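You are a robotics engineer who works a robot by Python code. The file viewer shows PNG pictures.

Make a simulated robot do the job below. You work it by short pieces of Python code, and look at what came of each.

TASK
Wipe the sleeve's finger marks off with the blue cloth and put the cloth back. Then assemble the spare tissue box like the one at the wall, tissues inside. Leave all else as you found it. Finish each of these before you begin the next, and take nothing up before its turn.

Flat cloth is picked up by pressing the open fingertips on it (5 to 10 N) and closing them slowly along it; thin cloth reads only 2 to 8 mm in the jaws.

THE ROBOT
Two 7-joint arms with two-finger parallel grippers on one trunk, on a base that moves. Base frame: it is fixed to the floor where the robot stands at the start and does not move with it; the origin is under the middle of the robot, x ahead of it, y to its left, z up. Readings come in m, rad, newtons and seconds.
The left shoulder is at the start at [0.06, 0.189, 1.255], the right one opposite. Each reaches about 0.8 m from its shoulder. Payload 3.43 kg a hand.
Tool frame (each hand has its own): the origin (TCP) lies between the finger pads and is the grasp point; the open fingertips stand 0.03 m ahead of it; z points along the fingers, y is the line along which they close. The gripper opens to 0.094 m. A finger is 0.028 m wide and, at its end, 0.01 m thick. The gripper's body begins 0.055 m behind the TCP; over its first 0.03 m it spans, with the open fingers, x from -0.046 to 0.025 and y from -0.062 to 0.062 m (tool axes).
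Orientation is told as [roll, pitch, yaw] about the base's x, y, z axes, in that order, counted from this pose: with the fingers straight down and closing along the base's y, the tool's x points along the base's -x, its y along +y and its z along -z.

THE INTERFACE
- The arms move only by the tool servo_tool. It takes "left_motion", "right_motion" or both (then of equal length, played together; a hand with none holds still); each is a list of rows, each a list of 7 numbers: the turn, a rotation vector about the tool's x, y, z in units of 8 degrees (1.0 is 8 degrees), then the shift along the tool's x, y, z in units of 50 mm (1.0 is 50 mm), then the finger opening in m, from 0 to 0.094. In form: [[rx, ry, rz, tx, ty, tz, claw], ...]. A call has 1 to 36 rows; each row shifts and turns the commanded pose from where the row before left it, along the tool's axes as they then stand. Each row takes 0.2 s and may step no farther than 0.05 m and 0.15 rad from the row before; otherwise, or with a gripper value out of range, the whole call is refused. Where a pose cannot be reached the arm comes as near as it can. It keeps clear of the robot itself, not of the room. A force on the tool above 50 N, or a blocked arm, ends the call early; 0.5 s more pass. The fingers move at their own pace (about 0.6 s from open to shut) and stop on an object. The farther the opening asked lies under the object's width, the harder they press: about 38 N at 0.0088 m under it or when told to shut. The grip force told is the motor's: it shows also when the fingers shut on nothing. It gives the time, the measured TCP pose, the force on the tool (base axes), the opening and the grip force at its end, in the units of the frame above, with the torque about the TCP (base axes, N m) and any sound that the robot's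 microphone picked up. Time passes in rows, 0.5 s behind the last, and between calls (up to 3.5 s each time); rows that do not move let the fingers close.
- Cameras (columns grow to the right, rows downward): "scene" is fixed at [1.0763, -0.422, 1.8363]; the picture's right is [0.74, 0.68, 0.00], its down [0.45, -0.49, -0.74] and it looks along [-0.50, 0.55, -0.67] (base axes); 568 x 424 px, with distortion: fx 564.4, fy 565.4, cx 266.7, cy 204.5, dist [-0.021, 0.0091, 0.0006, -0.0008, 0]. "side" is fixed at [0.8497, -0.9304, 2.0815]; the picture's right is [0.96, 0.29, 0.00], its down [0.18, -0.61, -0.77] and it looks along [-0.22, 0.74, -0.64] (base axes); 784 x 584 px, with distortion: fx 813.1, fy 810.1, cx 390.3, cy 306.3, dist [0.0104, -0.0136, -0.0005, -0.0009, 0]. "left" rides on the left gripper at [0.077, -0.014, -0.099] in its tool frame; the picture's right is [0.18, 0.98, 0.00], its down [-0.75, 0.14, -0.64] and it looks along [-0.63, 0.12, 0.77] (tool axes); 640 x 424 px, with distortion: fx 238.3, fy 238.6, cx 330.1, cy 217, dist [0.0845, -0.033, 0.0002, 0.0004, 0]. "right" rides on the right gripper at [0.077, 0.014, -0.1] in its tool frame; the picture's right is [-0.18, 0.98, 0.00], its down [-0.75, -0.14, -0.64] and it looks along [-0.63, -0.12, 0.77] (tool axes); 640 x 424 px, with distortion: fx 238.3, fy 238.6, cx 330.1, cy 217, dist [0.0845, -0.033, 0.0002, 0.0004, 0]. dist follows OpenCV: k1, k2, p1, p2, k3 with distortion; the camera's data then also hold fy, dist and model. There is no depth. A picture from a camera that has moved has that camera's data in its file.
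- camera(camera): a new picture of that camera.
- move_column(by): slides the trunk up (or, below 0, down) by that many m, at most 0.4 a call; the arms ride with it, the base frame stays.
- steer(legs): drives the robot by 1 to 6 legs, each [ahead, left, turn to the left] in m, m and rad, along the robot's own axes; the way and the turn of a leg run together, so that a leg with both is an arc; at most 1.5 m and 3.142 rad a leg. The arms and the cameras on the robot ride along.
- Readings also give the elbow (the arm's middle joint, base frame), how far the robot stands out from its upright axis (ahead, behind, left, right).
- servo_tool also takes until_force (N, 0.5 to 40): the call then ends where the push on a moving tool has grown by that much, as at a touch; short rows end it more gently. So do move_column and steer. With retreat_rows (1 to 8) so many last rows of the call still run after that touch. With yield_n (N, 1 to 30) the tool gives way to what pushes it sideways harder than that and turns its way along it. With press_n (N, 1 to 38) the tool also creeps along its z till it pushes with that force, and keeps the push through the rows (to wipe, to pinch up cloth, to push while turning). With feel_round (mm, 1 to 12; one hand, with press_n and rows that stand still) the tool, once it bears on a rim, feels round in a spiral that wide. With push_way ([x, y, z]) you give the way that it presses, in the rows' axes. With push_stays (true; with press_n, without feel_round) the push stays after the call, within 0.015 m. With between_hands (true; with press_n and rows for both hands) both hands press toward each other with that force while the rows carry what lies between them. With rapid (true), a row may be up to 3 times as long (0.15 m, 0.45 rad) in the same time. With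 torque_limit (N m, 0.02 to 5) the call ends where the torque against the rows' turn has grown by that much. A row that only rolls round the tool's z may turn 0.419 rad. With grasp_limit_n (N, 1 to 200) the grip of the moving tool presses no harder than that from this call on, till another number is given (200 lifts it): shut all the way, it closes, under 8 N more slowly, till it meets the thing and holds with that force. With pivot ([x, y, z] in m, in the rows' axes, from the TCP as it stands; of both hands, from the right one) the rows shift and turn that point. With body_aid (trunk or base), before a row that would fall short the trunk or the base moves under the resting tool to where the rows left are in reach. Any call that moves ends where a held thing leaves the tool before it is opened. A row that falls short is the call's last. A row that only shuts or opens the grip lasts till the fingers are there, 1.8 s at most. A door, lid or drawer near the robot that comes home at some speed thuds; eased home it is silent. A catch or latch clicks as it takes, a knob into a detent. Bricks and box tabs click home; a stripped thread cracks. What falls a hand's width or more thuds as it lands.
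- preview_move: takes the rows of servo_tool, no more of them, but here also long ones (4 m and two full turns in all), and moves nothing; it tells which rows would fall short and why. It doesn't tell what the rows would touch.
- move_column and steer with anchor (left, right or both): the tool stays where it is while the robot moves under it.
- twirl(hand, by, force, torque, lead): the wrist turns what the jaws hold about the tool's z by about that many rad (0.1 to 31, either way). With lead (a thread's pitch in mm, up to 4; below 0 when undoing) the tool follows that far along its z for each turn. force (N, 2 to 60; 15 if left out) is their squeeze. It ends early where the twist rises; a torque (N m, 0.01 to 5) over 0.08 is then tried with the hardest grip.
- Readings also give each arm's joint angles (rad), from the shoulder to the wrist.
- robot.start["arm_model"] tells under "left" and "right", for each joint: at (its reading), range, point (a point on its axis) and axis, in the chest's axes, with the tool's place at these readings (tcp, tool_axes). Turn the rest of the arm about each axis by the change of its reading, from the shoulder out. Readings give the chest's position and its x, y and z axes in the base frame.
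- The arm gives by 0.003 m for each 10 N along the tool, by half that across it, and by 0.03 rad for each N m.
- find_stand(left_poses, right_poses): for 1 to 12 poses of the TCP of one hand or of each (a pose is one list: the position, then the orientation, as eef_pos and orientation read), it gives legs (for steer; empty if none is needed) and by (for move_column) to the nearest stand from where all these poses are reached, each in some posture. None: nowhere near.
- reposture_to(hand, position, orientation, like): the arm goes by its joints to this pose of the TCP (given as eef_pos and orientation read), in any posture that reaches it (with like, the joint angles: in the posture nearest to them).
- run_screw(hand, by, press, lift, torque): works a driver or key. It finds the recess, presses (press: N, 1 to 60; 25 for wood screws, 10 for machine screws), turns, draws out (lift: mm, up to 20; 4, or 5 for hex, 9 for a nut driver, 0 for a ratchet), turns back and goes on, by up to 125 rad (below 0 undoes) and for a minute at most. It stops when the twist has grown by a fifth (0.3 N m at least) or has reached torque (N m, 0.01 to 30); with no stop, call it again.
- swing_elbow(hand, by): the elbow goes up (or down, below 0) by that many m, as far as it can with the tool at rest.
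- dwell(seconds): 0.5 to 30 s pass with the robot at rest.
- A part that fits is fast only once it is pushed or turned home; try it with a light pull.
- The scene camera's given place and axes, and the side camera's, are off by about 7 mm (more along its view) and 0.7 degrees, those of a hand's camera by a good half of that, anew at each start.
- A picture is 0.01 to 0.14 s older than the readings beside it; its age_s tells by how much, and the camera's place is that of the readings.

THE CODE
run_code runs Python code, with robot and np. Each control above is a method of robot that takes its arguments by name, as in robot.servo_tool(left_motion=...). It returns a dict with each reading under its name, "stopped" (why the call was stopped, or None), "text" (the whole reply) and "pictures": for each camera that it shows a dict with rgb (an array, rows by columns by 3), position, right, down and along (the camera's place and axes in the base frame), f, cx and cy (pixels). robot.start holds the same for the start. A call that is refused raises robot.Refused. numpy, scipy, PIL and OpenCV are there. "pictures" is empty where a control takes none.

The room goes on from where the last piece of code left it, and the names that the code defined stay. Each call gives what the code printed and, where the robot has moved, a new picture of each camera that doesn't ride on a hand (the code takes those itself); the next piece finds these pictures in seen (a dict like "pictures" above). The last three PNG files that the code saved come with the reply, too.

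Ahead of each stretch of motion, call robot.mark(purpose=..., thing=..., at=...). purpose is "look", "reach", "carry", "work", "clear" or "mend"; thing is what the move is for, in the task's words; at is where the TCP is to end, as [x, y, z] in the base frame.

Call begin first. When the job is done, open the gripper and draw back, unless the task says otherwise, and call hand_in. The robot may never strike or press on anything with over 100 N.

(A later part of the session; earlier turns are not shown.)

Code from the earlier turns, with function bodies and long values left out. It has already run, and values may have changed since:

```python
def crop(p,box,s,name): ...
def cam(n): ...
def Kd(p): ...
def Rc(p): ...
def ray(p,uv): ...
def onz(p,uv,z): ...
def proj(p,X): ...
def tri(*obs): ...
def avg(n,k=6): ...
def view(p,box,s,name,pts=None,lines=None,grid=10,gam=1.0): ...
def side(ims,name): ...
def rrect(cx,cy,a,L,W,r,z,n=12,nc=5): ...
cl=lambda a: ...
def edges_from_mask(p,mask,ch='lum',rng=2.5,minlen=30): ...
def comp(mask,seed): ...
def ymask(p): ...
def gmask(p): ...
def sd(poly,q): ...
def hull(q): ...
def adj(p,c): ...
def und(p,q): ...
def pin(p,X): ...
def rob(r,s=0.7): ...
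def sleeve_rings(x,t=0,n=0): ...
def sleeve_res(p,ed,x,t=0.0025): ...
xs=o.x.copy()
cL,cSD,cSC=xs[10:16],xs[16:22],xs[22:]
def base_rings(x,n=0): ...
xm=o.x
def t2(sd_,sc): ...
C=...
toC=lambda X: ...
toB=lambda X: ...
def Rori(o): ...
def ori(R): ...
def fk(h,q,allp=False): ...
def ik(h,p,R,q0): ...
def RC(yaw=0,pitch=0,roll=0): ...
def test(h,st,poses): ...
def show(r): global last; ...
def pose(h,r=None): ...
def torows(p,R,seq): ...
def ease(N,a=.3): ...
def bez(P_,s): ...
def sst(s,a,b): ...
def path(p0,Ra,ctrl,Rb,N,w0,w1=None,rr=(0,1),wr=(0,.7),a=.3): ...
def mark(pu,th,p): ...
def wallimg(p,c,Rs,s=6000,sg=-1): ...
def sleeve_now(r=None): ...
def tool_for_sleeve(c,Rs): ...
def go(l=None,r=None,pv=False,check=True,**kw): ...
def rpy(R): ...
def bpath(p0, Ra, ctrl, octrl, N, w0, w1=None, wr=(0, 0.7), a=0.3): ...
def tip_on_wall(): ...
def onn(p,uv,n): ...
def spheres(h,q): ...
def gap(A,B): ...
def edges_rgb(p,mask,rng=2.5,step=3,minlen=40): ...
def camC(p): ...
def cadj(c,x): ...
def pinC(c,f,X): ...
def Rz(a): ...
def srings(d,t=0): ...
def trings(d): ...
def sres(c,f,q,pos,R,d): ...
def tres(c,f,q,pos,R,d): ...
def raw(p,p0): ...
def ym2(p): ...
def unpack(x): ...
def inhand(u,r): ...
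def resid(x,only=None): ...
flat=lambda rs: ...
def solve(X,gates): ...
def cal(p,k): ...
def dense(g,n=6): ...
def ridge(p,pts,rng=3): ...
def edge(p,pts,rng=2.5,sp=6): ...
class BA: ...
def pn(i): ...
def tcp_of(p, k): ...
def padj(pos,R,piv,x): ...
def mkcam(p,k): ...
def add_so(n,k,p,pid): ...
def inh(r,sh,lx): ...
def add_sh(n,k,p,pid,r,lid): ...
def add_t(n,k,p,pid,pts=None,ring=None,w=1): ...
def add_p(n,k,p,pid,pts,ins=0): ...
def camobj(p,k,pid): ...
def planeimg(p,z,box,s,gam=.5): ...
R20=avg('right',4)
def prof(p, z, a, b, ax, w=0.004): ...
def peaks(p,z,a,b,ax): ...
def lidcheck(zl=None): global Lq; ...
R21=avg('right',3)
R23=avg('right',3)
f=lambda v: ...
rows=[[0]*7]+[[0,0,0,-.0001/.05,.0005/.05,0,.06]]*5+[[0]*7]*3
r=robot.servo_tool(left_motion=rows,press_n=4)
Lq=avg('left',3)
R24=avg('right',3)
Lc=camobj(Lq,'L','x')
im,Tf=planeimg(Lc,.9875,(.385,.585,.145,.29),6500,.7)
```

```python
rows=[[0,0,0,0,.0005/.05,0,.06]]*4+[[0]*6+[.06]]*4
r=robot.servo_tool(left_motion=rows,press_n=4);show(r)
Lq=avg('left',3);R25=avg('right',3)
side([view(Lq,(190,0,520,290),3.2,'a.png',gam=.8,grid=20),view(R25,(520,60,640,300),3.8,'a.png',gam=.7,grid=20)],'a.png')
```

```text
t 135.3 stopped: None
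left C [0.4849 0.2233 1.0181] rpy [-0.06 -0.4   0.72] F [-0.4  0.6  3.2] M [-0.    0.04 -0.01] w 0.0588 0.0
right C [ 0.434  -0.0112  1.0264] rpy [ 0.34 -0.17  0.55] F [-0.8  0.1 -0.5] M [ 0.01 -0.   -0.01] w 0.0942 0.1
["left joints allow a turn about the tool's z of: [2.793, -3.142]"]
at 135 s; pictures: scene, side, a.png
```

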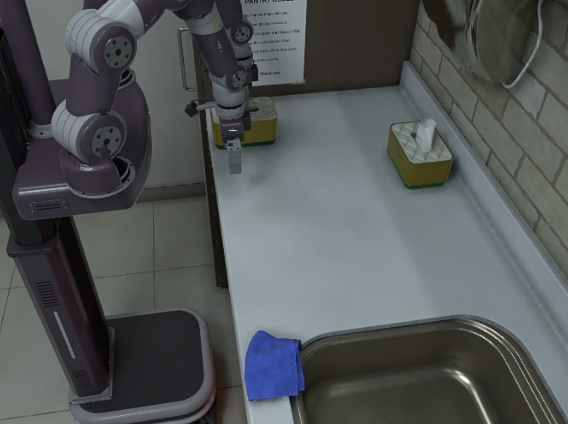

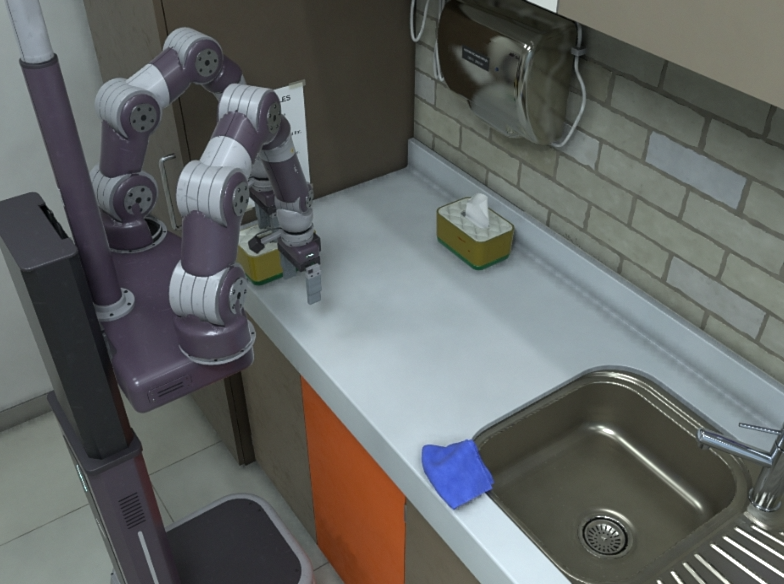

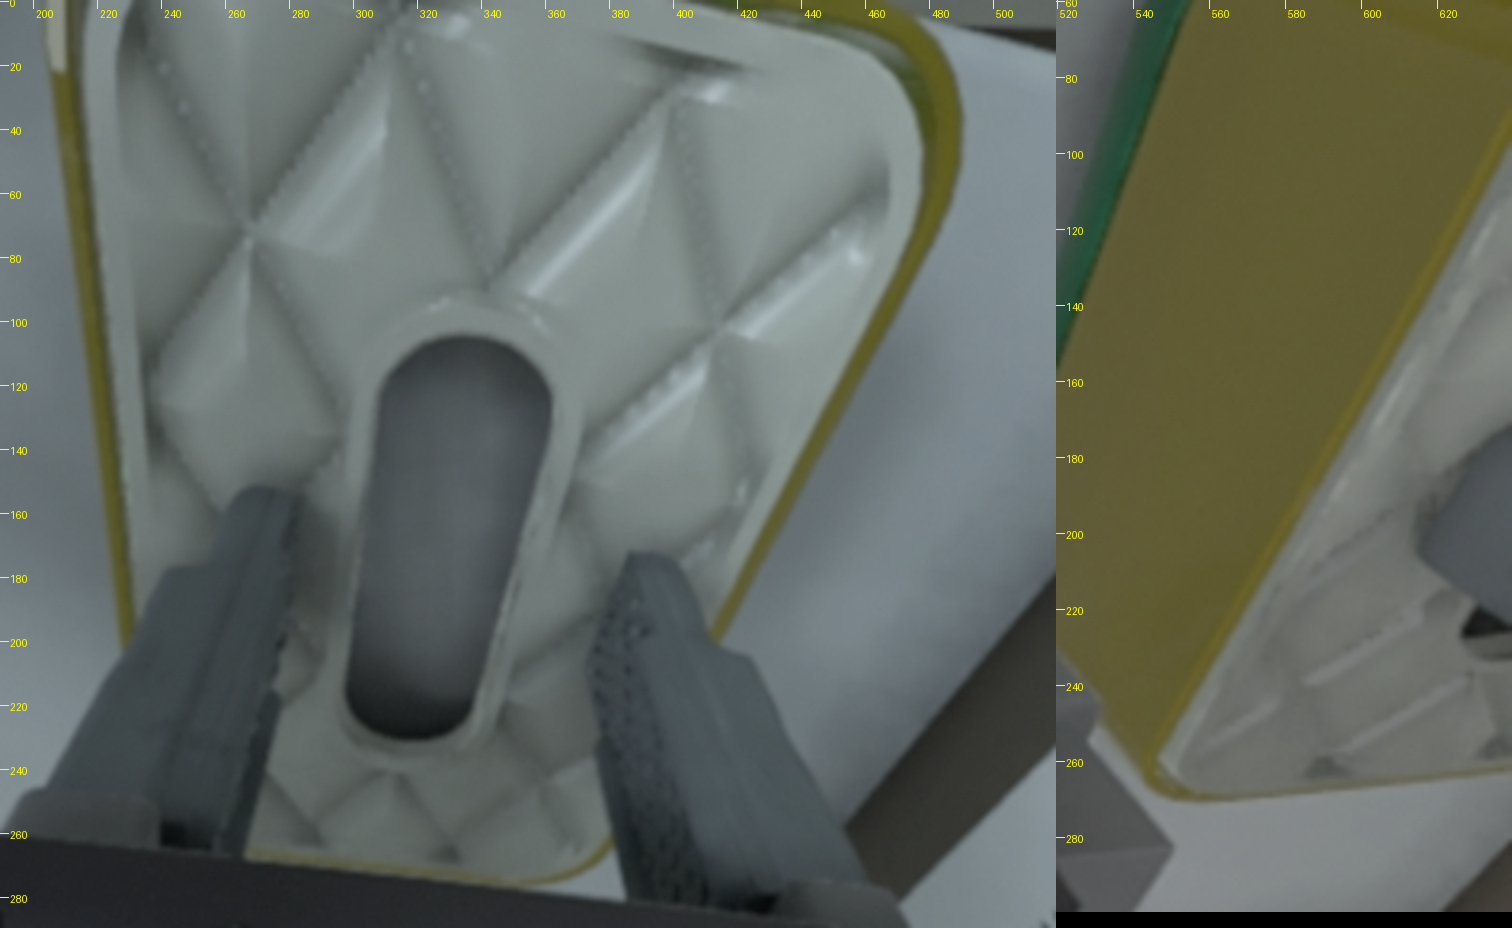

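```python
r=robot.servo_tool(left_motion=[[0]*6+[.06]]*7,press_n=20);show(r)
Lq=avg('left',3);R26=avg('right',3)
side([view(Lq,(190,0,520,290),3.2,'a.png',gam=.8,grid=20),view(R26,(520,60,640,300),3.8,'a.png',gam=.7,grid=20)],'a.png')
```

```text
t 136.9 stopped: None
left C [0.4846 0.2219 1.0165] rpy [ 0.   -0.23  0.61] F [-1.5  0.9 19.3] M [-0.03  0.27  0.02] w 0.0588 0.0
right C [ 0.4316 -0.0109  1.0263] rpy [ 0.34 -0.23  0.55] F [-0.1 -0.1  0. ] M [-0.02  0.02 -0.02] w 0.0942 0.0
["left joints allow a turn about the tool's z of: [2.793, -3.142]", 'heard: snap']
at 137 s; pictures: scene, side, a.png
```

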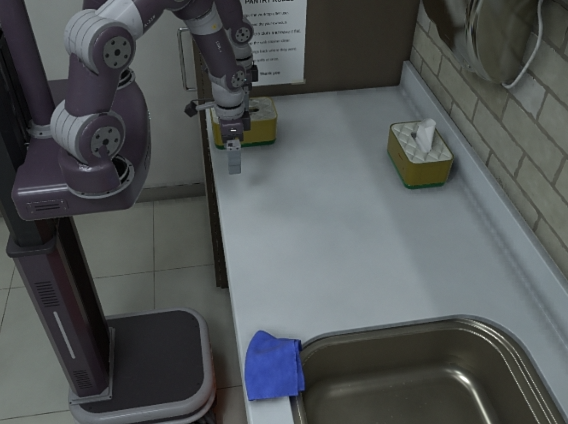

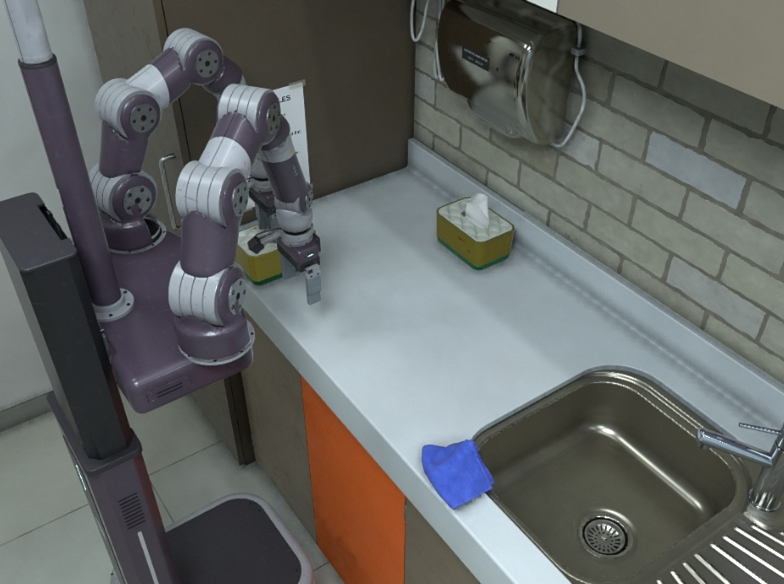

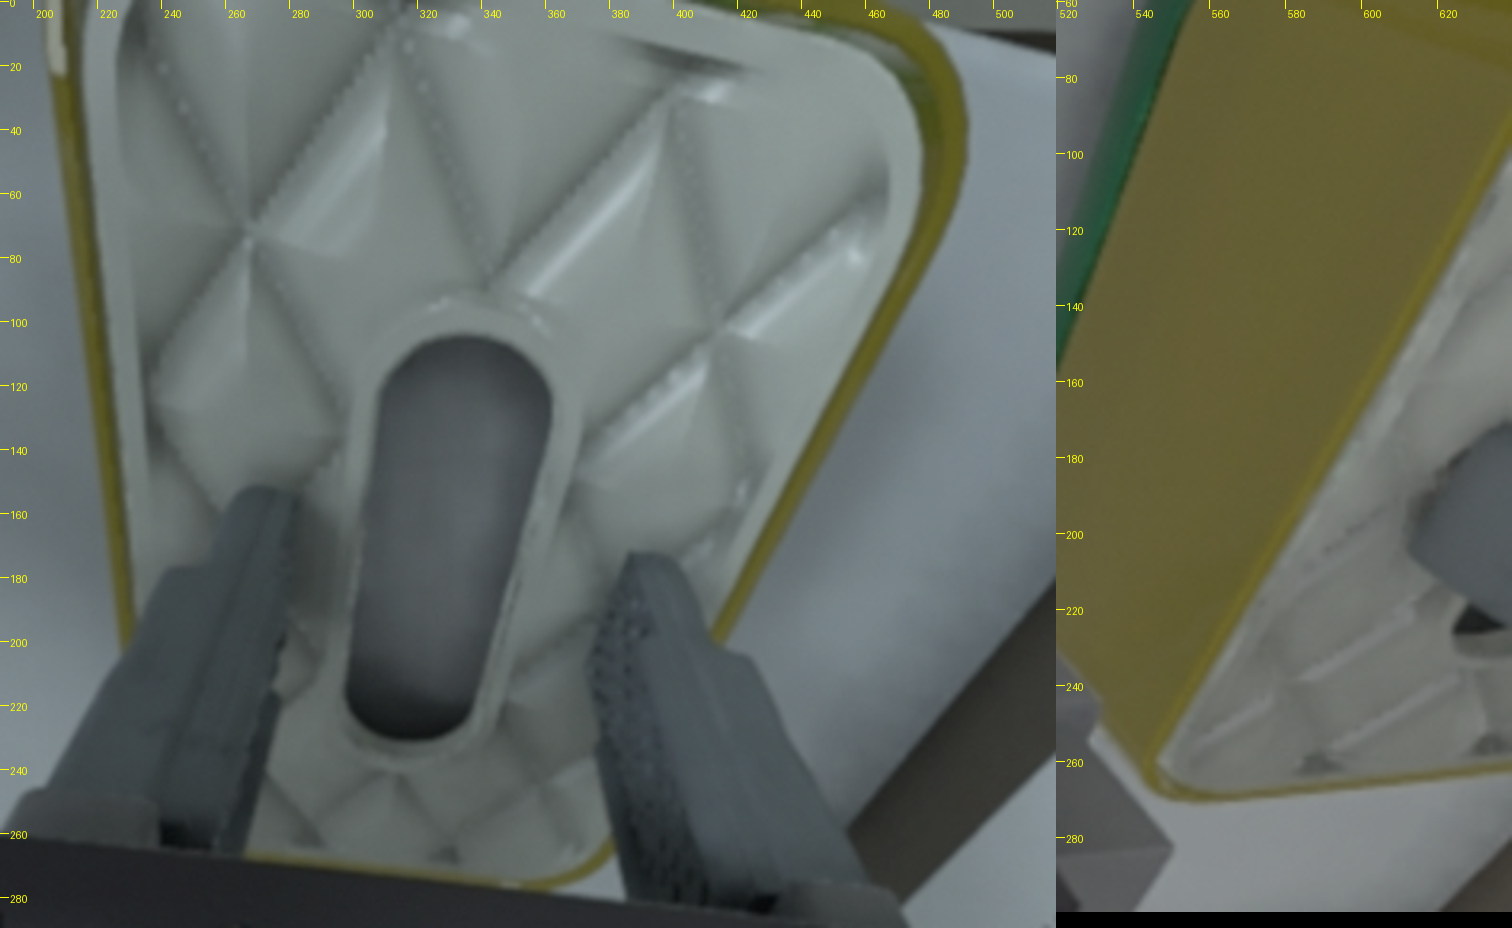

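```python
Lc=camobj(Lq,'L','x');pl,Rl=pose('left')
fm=(toC(onz(Lc,(281.5,153),.9865))+toC(onz(Lc,(386,172),.9865)))/2
sm=(toC(onz(Lc,(303,160),.9815))+toC(onz(Lc,(353,165),.9815)))/2
print(fm,sm,pl);du=sm[1]-fm[1];print(du)
Rp=RC(.6);top=np.array([pl[0],pl[1]+du,pl[2]+.013])
mark('work','lid, light pull',top-[0,0,.023])
r=go(l=[(pl+[0,0,.005],Rp,.06),(pl+[0,0,.011],Rp,.06),(top,Rp,.045),(top,Rp,.02),(top,Rp,0)],grasp_limit_n=200)
pl,Rl=pose('left')
if r['left_width']<.003:
    r=go(l=[(np.r_[top[:2],z],Rp,0) for z in np.linspace(pl[2],1.006,6)[1:]],until_force=3)
Lq=avg('left',2);R27=avg('right',3)
side([view(Lq,(190,0,520,290),3.2,'a.png',gam=.8,grid=20),view(R27,(480,0,640,300),3,'a.png',gam=.7,grid=20)],'a.png')
```

```text
[0.4708 0.2218 0.9865] [0.4739 0.2182 0.9815] [0.4846 0.2219 1.0165]
-0.003618996153236881
left_motion 5 max step 0.006 0.004
t 138.7 stopped: None
left C [0.4837 0.2194 1.0238] rpy [ 0.11 -0.11  0.61] F [-0.3 -0.4  0.5] M [ 0.04  0.02 -0.01] w 0.0 29.6
right C [ 0.4329 -0.0103  1.0265] rpy [ 0.34 -0.17  0.55] F [ 0.5  0.  -0.1] M [-0.02 -0.   -0.02] w 0.0942 0.0
["left joints allow a turn about the tool's z of: [2.793, -3.142]"]
left_motion 5 max step 0.0038 0.003
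t 140.1 stopped: None
left C [0.486  0.217  1.0047] rpy [ 0.11 -0.11  0.61] F [-0.1 -0.8  0.4] M [-0.01  0.    0.03] w 0.0 29.8
right C [ 0.433  -0.0101  1.0263] rpy [ 0.34 -0.17  0.55] F [ 0.  -0.6  0.1] M [ 0.03 -0.02  0.01] w 0.0942 0.1
["left joints allow a turn about the tool's z of: [2.793, -3.142]"]
at 140 s; pictures: scene, side, a.png
```

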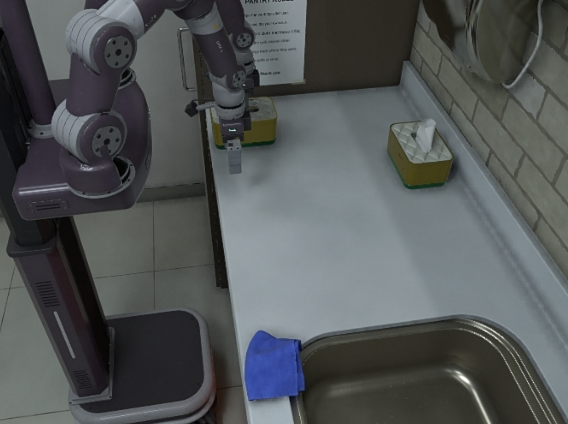

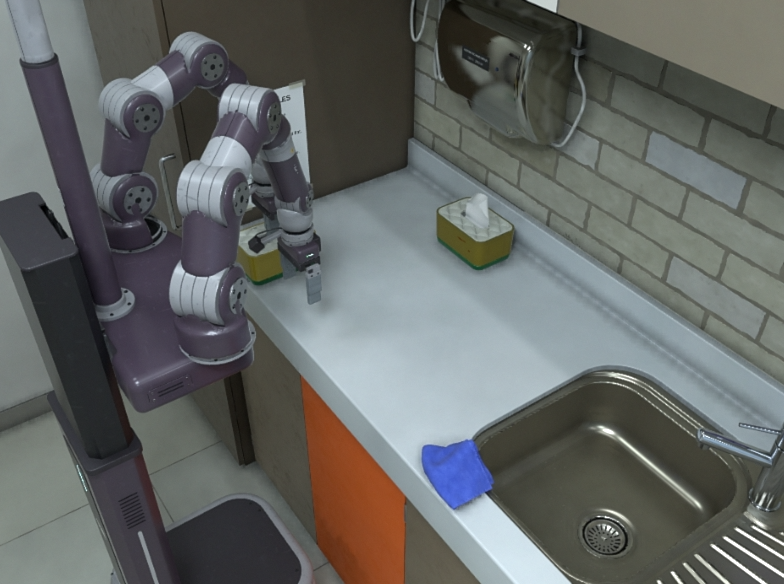

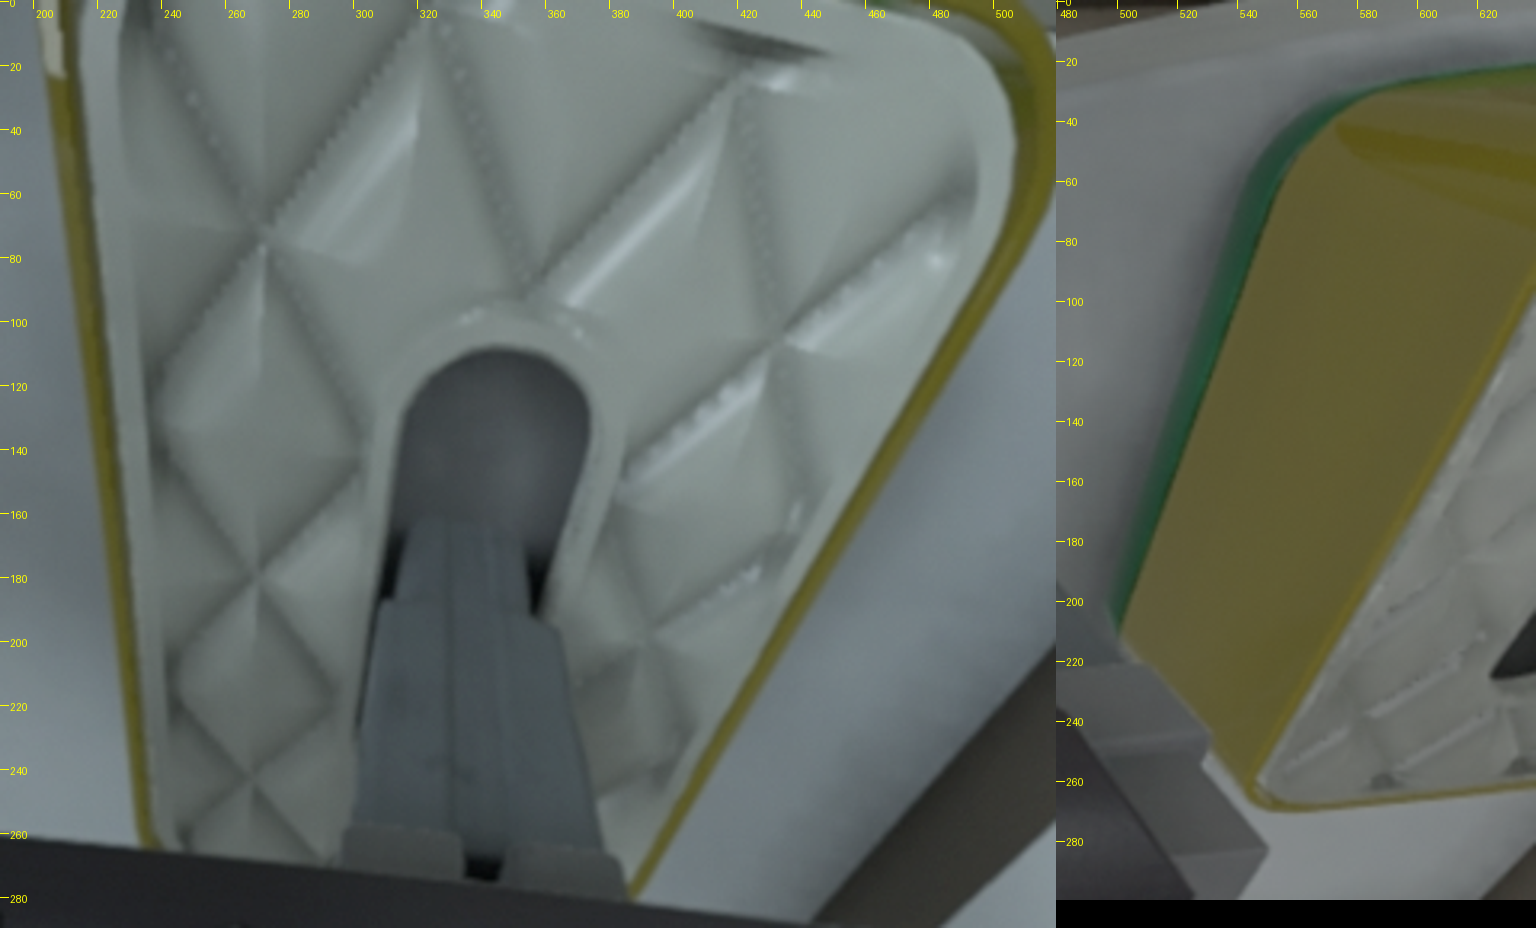

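```python
r=robot.servo_tool(left_motion=[[0]*6+[.014]]);show(r)
w_=.014
if abs(r['left_grip_force'])<6:
    w_=.018;r=robot.servo_tool(left_motion=[[0]*6+[w_]]);show(r)
z0_=pose('left')[0][2]
r=robot.servo_tool(left_motion=[[0,0,0,0,0,-.0015/.05,w_]]*4+[[0]*6+[w_]]*3);show(r)
Lq=avg('left',2);R28=avg('right',3)
side([view(Lq,(190,0,540,290),3,'a.png',gam=.8,grid=20),view(R28,(480,0,640,300),3,'a.png',gam=.7,grid=20)],'a.png')
```

```text
t 140.7 stopped: None
left C [0.4857 0.2169 1.0048] rpy [ 0.   -0.11  0.61] F [-0.1 -0.6 -0.6] M [-0.02 -0.03  0.  ] w 0.0106 0.1
right C [ 0.433  -0.0103  1.0263] rpy [ 0.34 -0.17  0.55] F [-0.3  1.  -0.1] M [-0.05 -0.02 -0.04] w 0.0942 0.1
["left joints allow a turn about the tool's z of: [2.793, -3.142]"]
t 145.9 stopped: None
left C [0.4857 0.2169 1.0048] rpy [ 0.   -0.06  0.66] F [-0.6  0.1  0.1] M [-0.01  0.    0.03] w 0.0118 0.1
right C [ 0.433  -0.0102  1.0263] rpy [ 0.34 -0.17  0.55] F [-0.3  0.4  0.5] M [ 0.01 -0.01  0.04] w 0.0942 0.1
["left joints allow a turn about the tool's z of: [2.793, -3.142]"]
t 147.7 stopped: None
left C [0.4865 0.2182 1.0106] rpy [ 0.   -0.06  0.66] F [ 0.1  0.2 -2.5] M [ 0.03 -0.02 -0.03] w 0.0118 0.0
right C [ 0.4331 -0.0101  1.0263] rpy [ 0.34 -0.17  0.55] F [ 0.6 -0.1 -1. ] M [-0.01 -0.01  0.  ] w 0.0942 0.1
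["left joints allow a turn about the tool's z of: [2.793, -3.142]"]
at 150 s; pictures: scene, side, a.png
```

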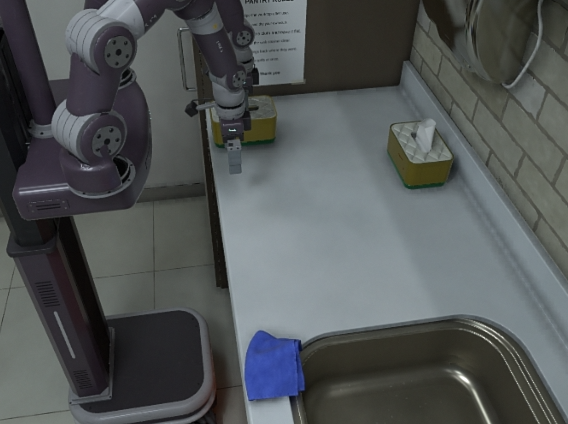

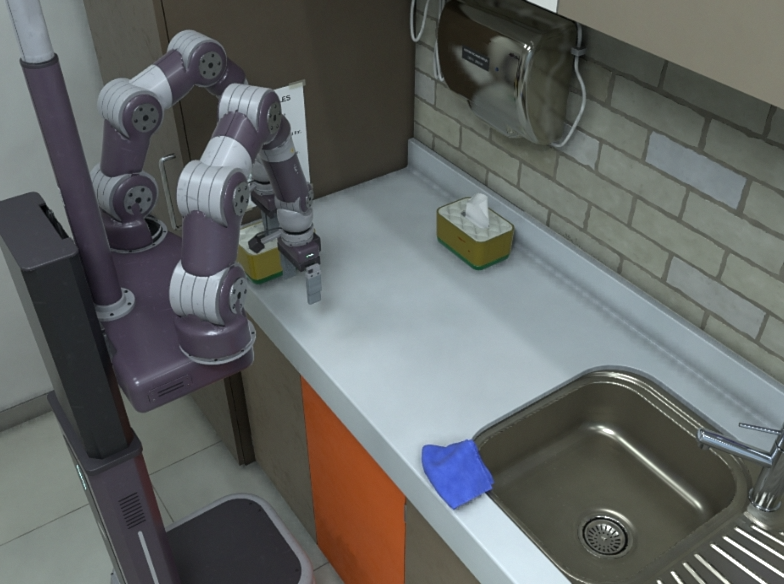

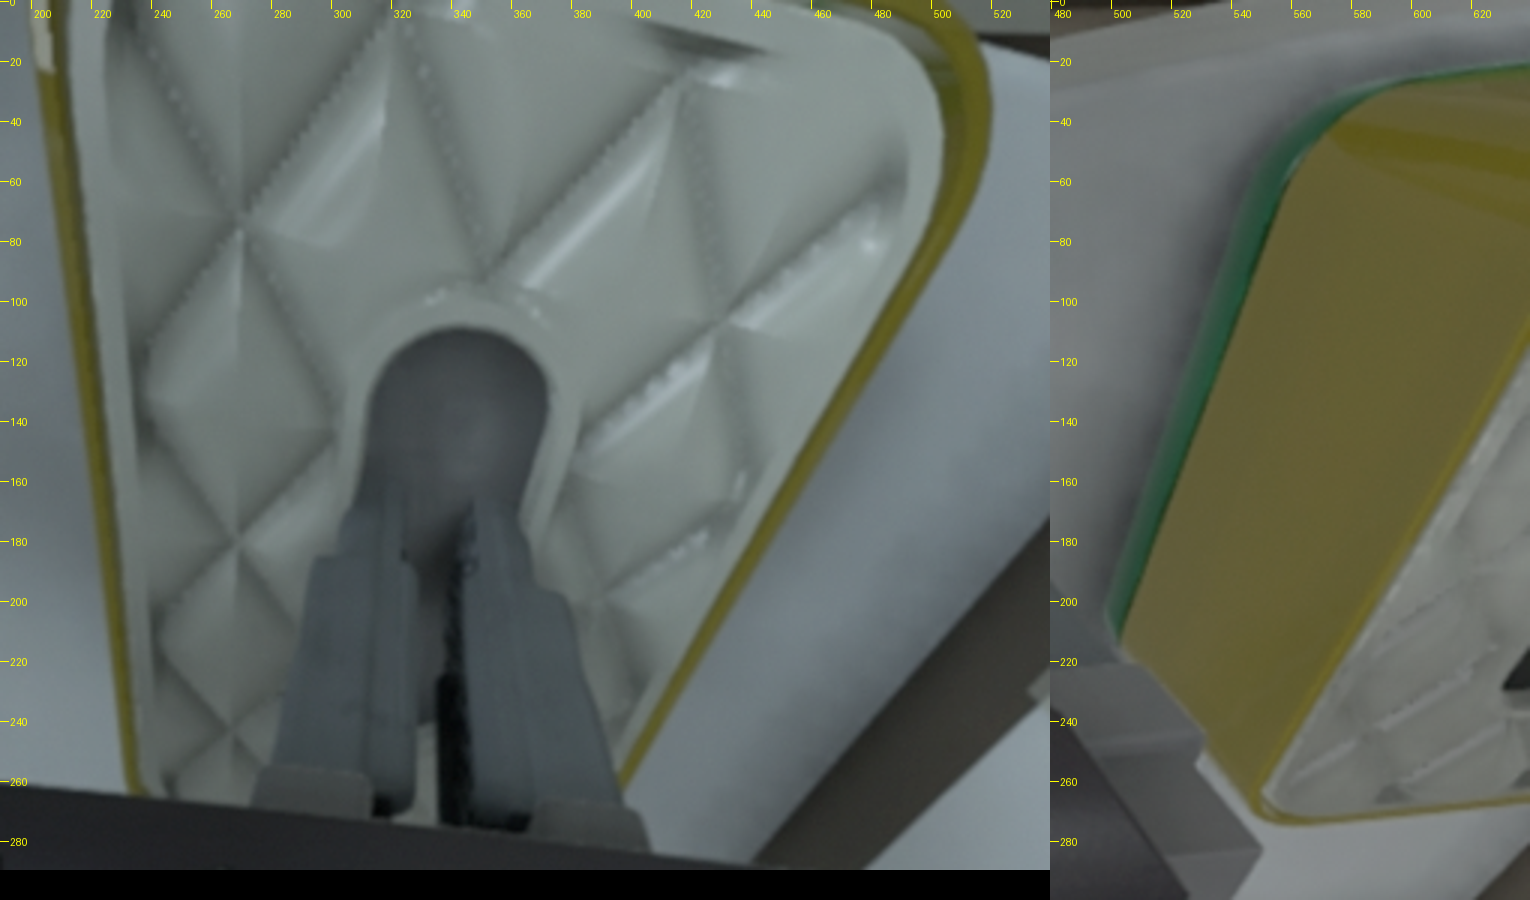

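```python
mark('carry','tissue box',pose('left')[0]-[0,0,.006])
r=robot.servo_tool(left_motion=[[0,0,0,0,0,.0015/.05,w_]]*7,until_force=4);show(r)
mark('clear','tissue box',pose('left')[0])
r=robot.servo_tool(left_motion=[[0]*6+[0]]);show(r)
```

```text
t 152.7 stopped: stopped in row 7 (left hand): the force on the tool changed by as much as was asked; the commanded pose now lies on the row's line, as far along as the tool got
left C [0.4851 0.2178 1.0039] rpy [ 0.   -0.17  0.66] F [1.5 0.6 0.5] M [0.01 0.01 0.02] w 0.0118 0.0
right C [ 0.433  -0.0101  1.0262] rpy [ 0.34 -0.17  0.55] F [-0.1  0.1 -0.4] M [ 0.01 -0.04 -0.02] w 0.0942 0.0
["left joints allow a turn about the tool's z of: [2.793, -3.142]", "stopped in row 7 (left hand): the force on the tool changed by as much as was asked; the commanded pose now lies on the row's line, as far along as the tool got"]
t 153.8 stopped: None
left C [0.4848 0.2179 1.0038] rpy [-0.11  0.    0.66] F [-0.1 -0.8  0.7] M [-0.01 -0.02  0.01] w 0.0 29.7
right C [ 0.433  -0.0102  1.0263] rpy [ 0.34 -0.17  0.55] F [-0.2 -0.4  0.5] M [ 0.01 -0.01  0.02] w 0.0942 0.1
["left joints allow a turn about the tool's z of: [2.793, -3.142]"]
at 154 s; pictures: scene, side
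```

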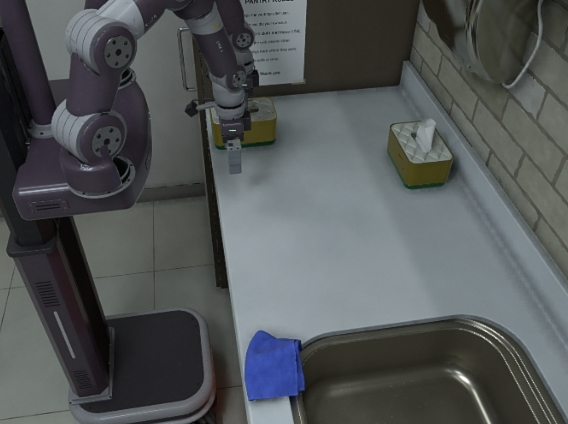

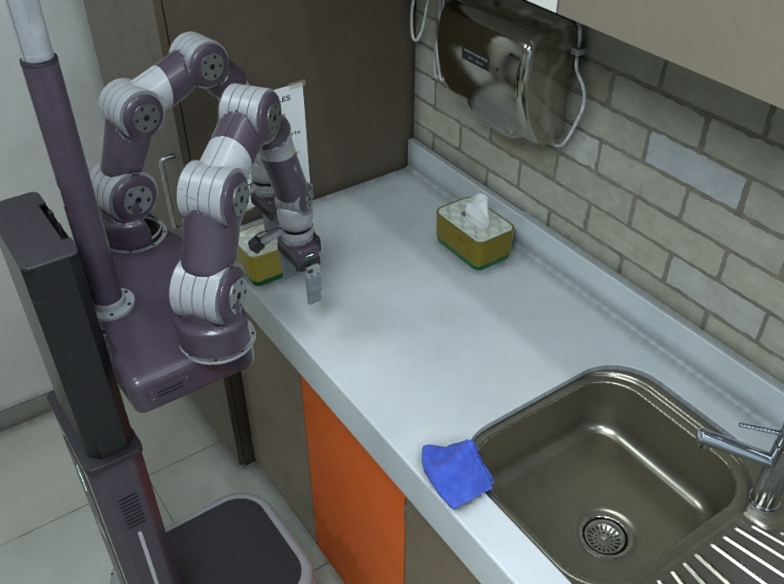

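```python
pl,Rl=pose('left');pr,Rr=pose('right')
eL=np.array([.46,.218,1.14]);eR=np.array([.425,-.17,1.06])
l=path(pl,Rl,[pl+[0,0,.08],eL],Rl,10,0);l=[(p,R,0 if p[2]<1.06 else .094) for p,R,w in l]
mark('clear','tissue box',eL)
r=go(l,path(pr,Rr,[eR],Rr,10,.094))
Lq=avg('left',3);SDf=adj(avg('side',4),cSD);SCf=adj(avg('scene',4),cSC)
view(Lq,(170,0,520,260),3,'a.png',gam=.8,grid=0)
side([view(SDf,(222,195,327,295),7,'b.png',gam=.75,grid=0),view(SDf,(425,180,530,280),7,'b.png',gam=.75,grid=0)],'b.png')
ln=[cl(np.array([c[0] for c in C])[[0,1,2,3]])]
side([view(SDf,(395,410,530,535),5,'c.png',lines=ln,grid=0),view(SCf,(380,110,462,195),7,'c.png',gam=0.7,grid=0,lines=[cl(rrect(*xm[:3],*xs[3:6],xm[3]))])],'c.png')
```

```text
left_motion 10 max step 0.0177 0.0
right_motion 10 max step 0.0208 0.0
t 156.9 stopped: None
left C [0.4597 0.2172 1.1415] rpy [-0.11 -0.06  0.66] F [-0.9 -0.6  0.1] M [ 0.03 -0.02  0.02] w 0.0936 0.2
right C [ 0.4257 -0.17    1.0585] rpy [ 0.34 -0.17  0.55] F [-0.3  0.3 -1.2] M [ 0.01  0.02 -0.06] w 0.0942 0.0
["left joints allow a turn about the tool's z of: [2.793, -3.142]", "right joints allow a turn about the tool's z of: [2.793, -3.142]"]
at 157 s; pictures: scene, side, a.png, b.png, c.png
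```

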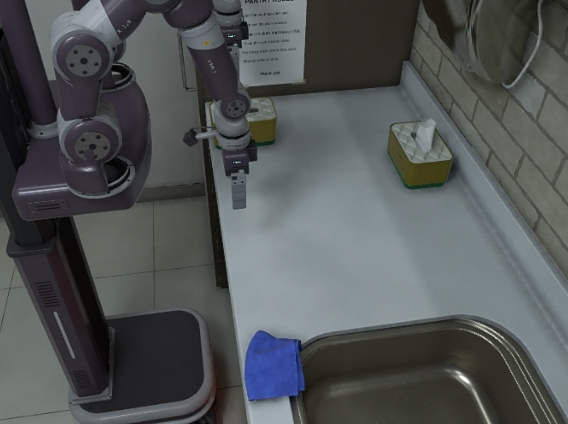

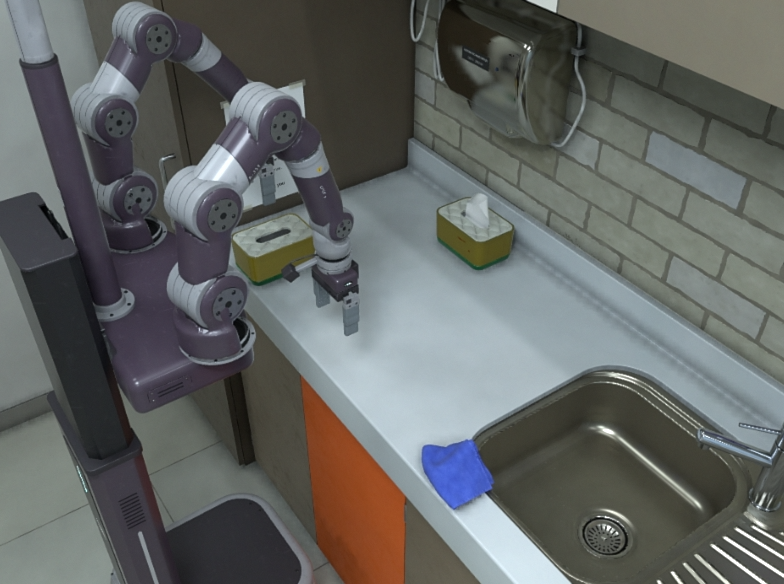

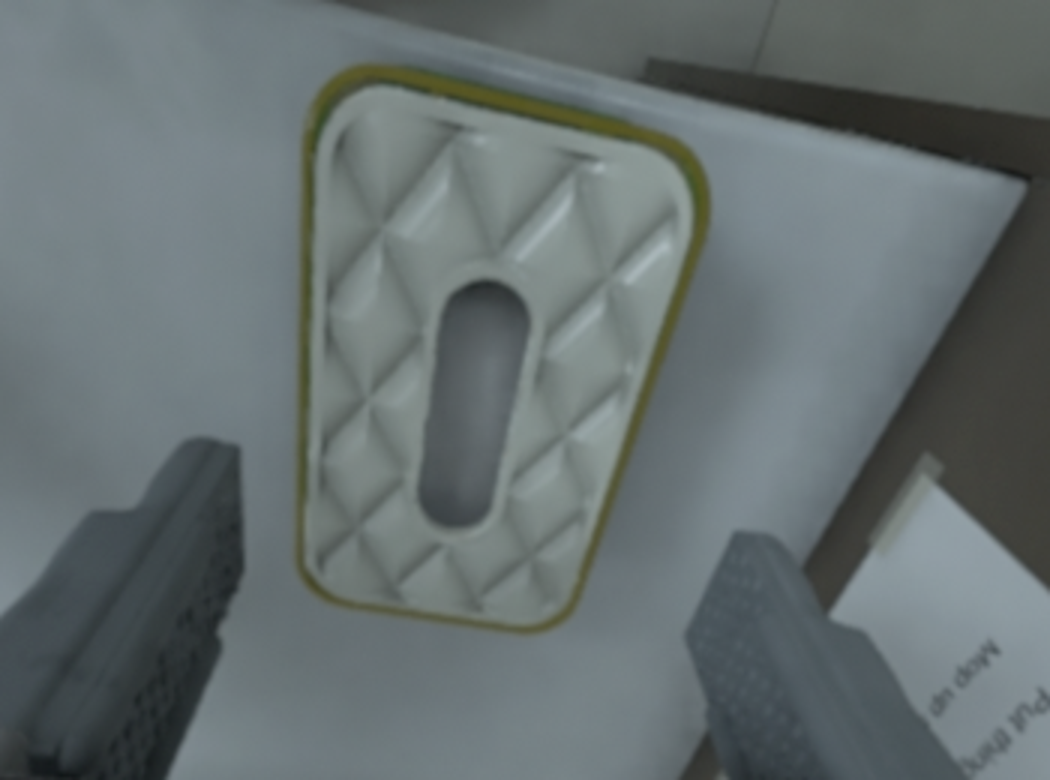

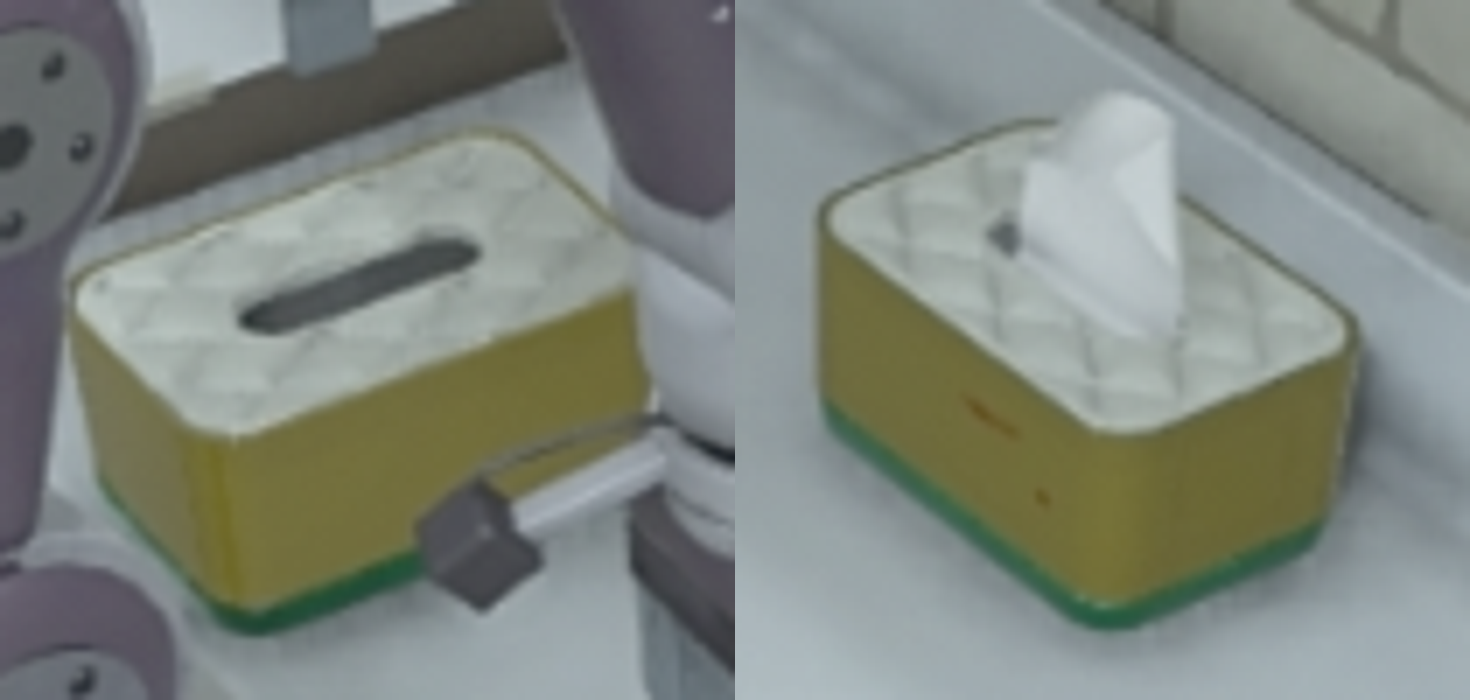

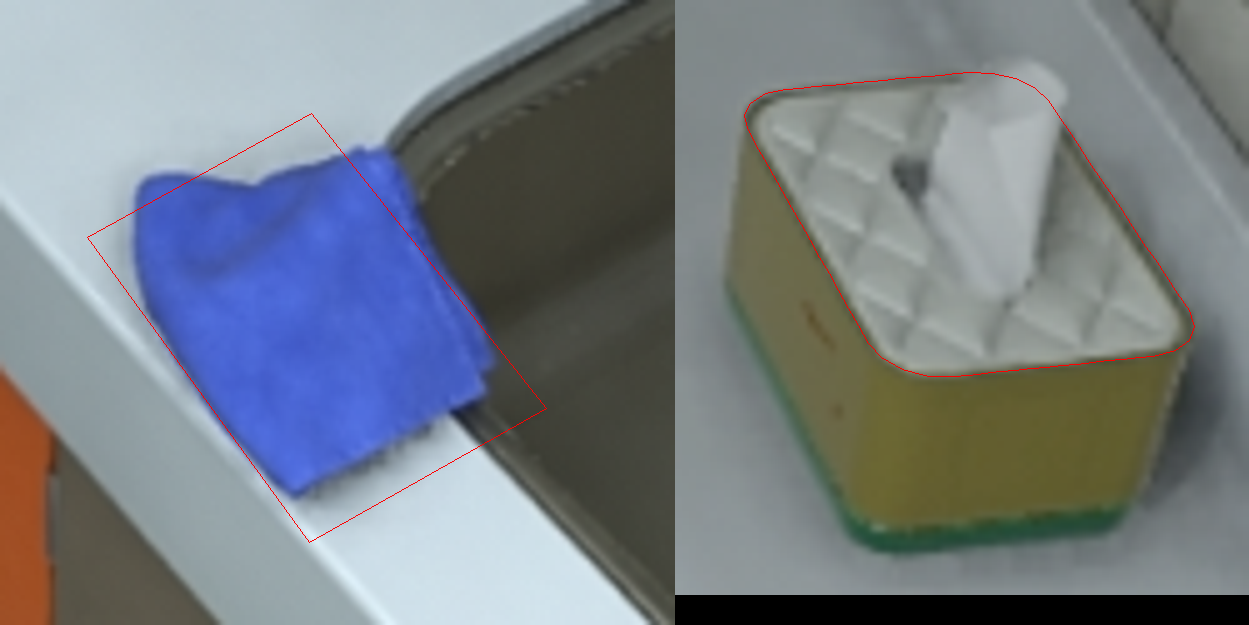

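Request:
hand_in()

```text
Handed in.
```

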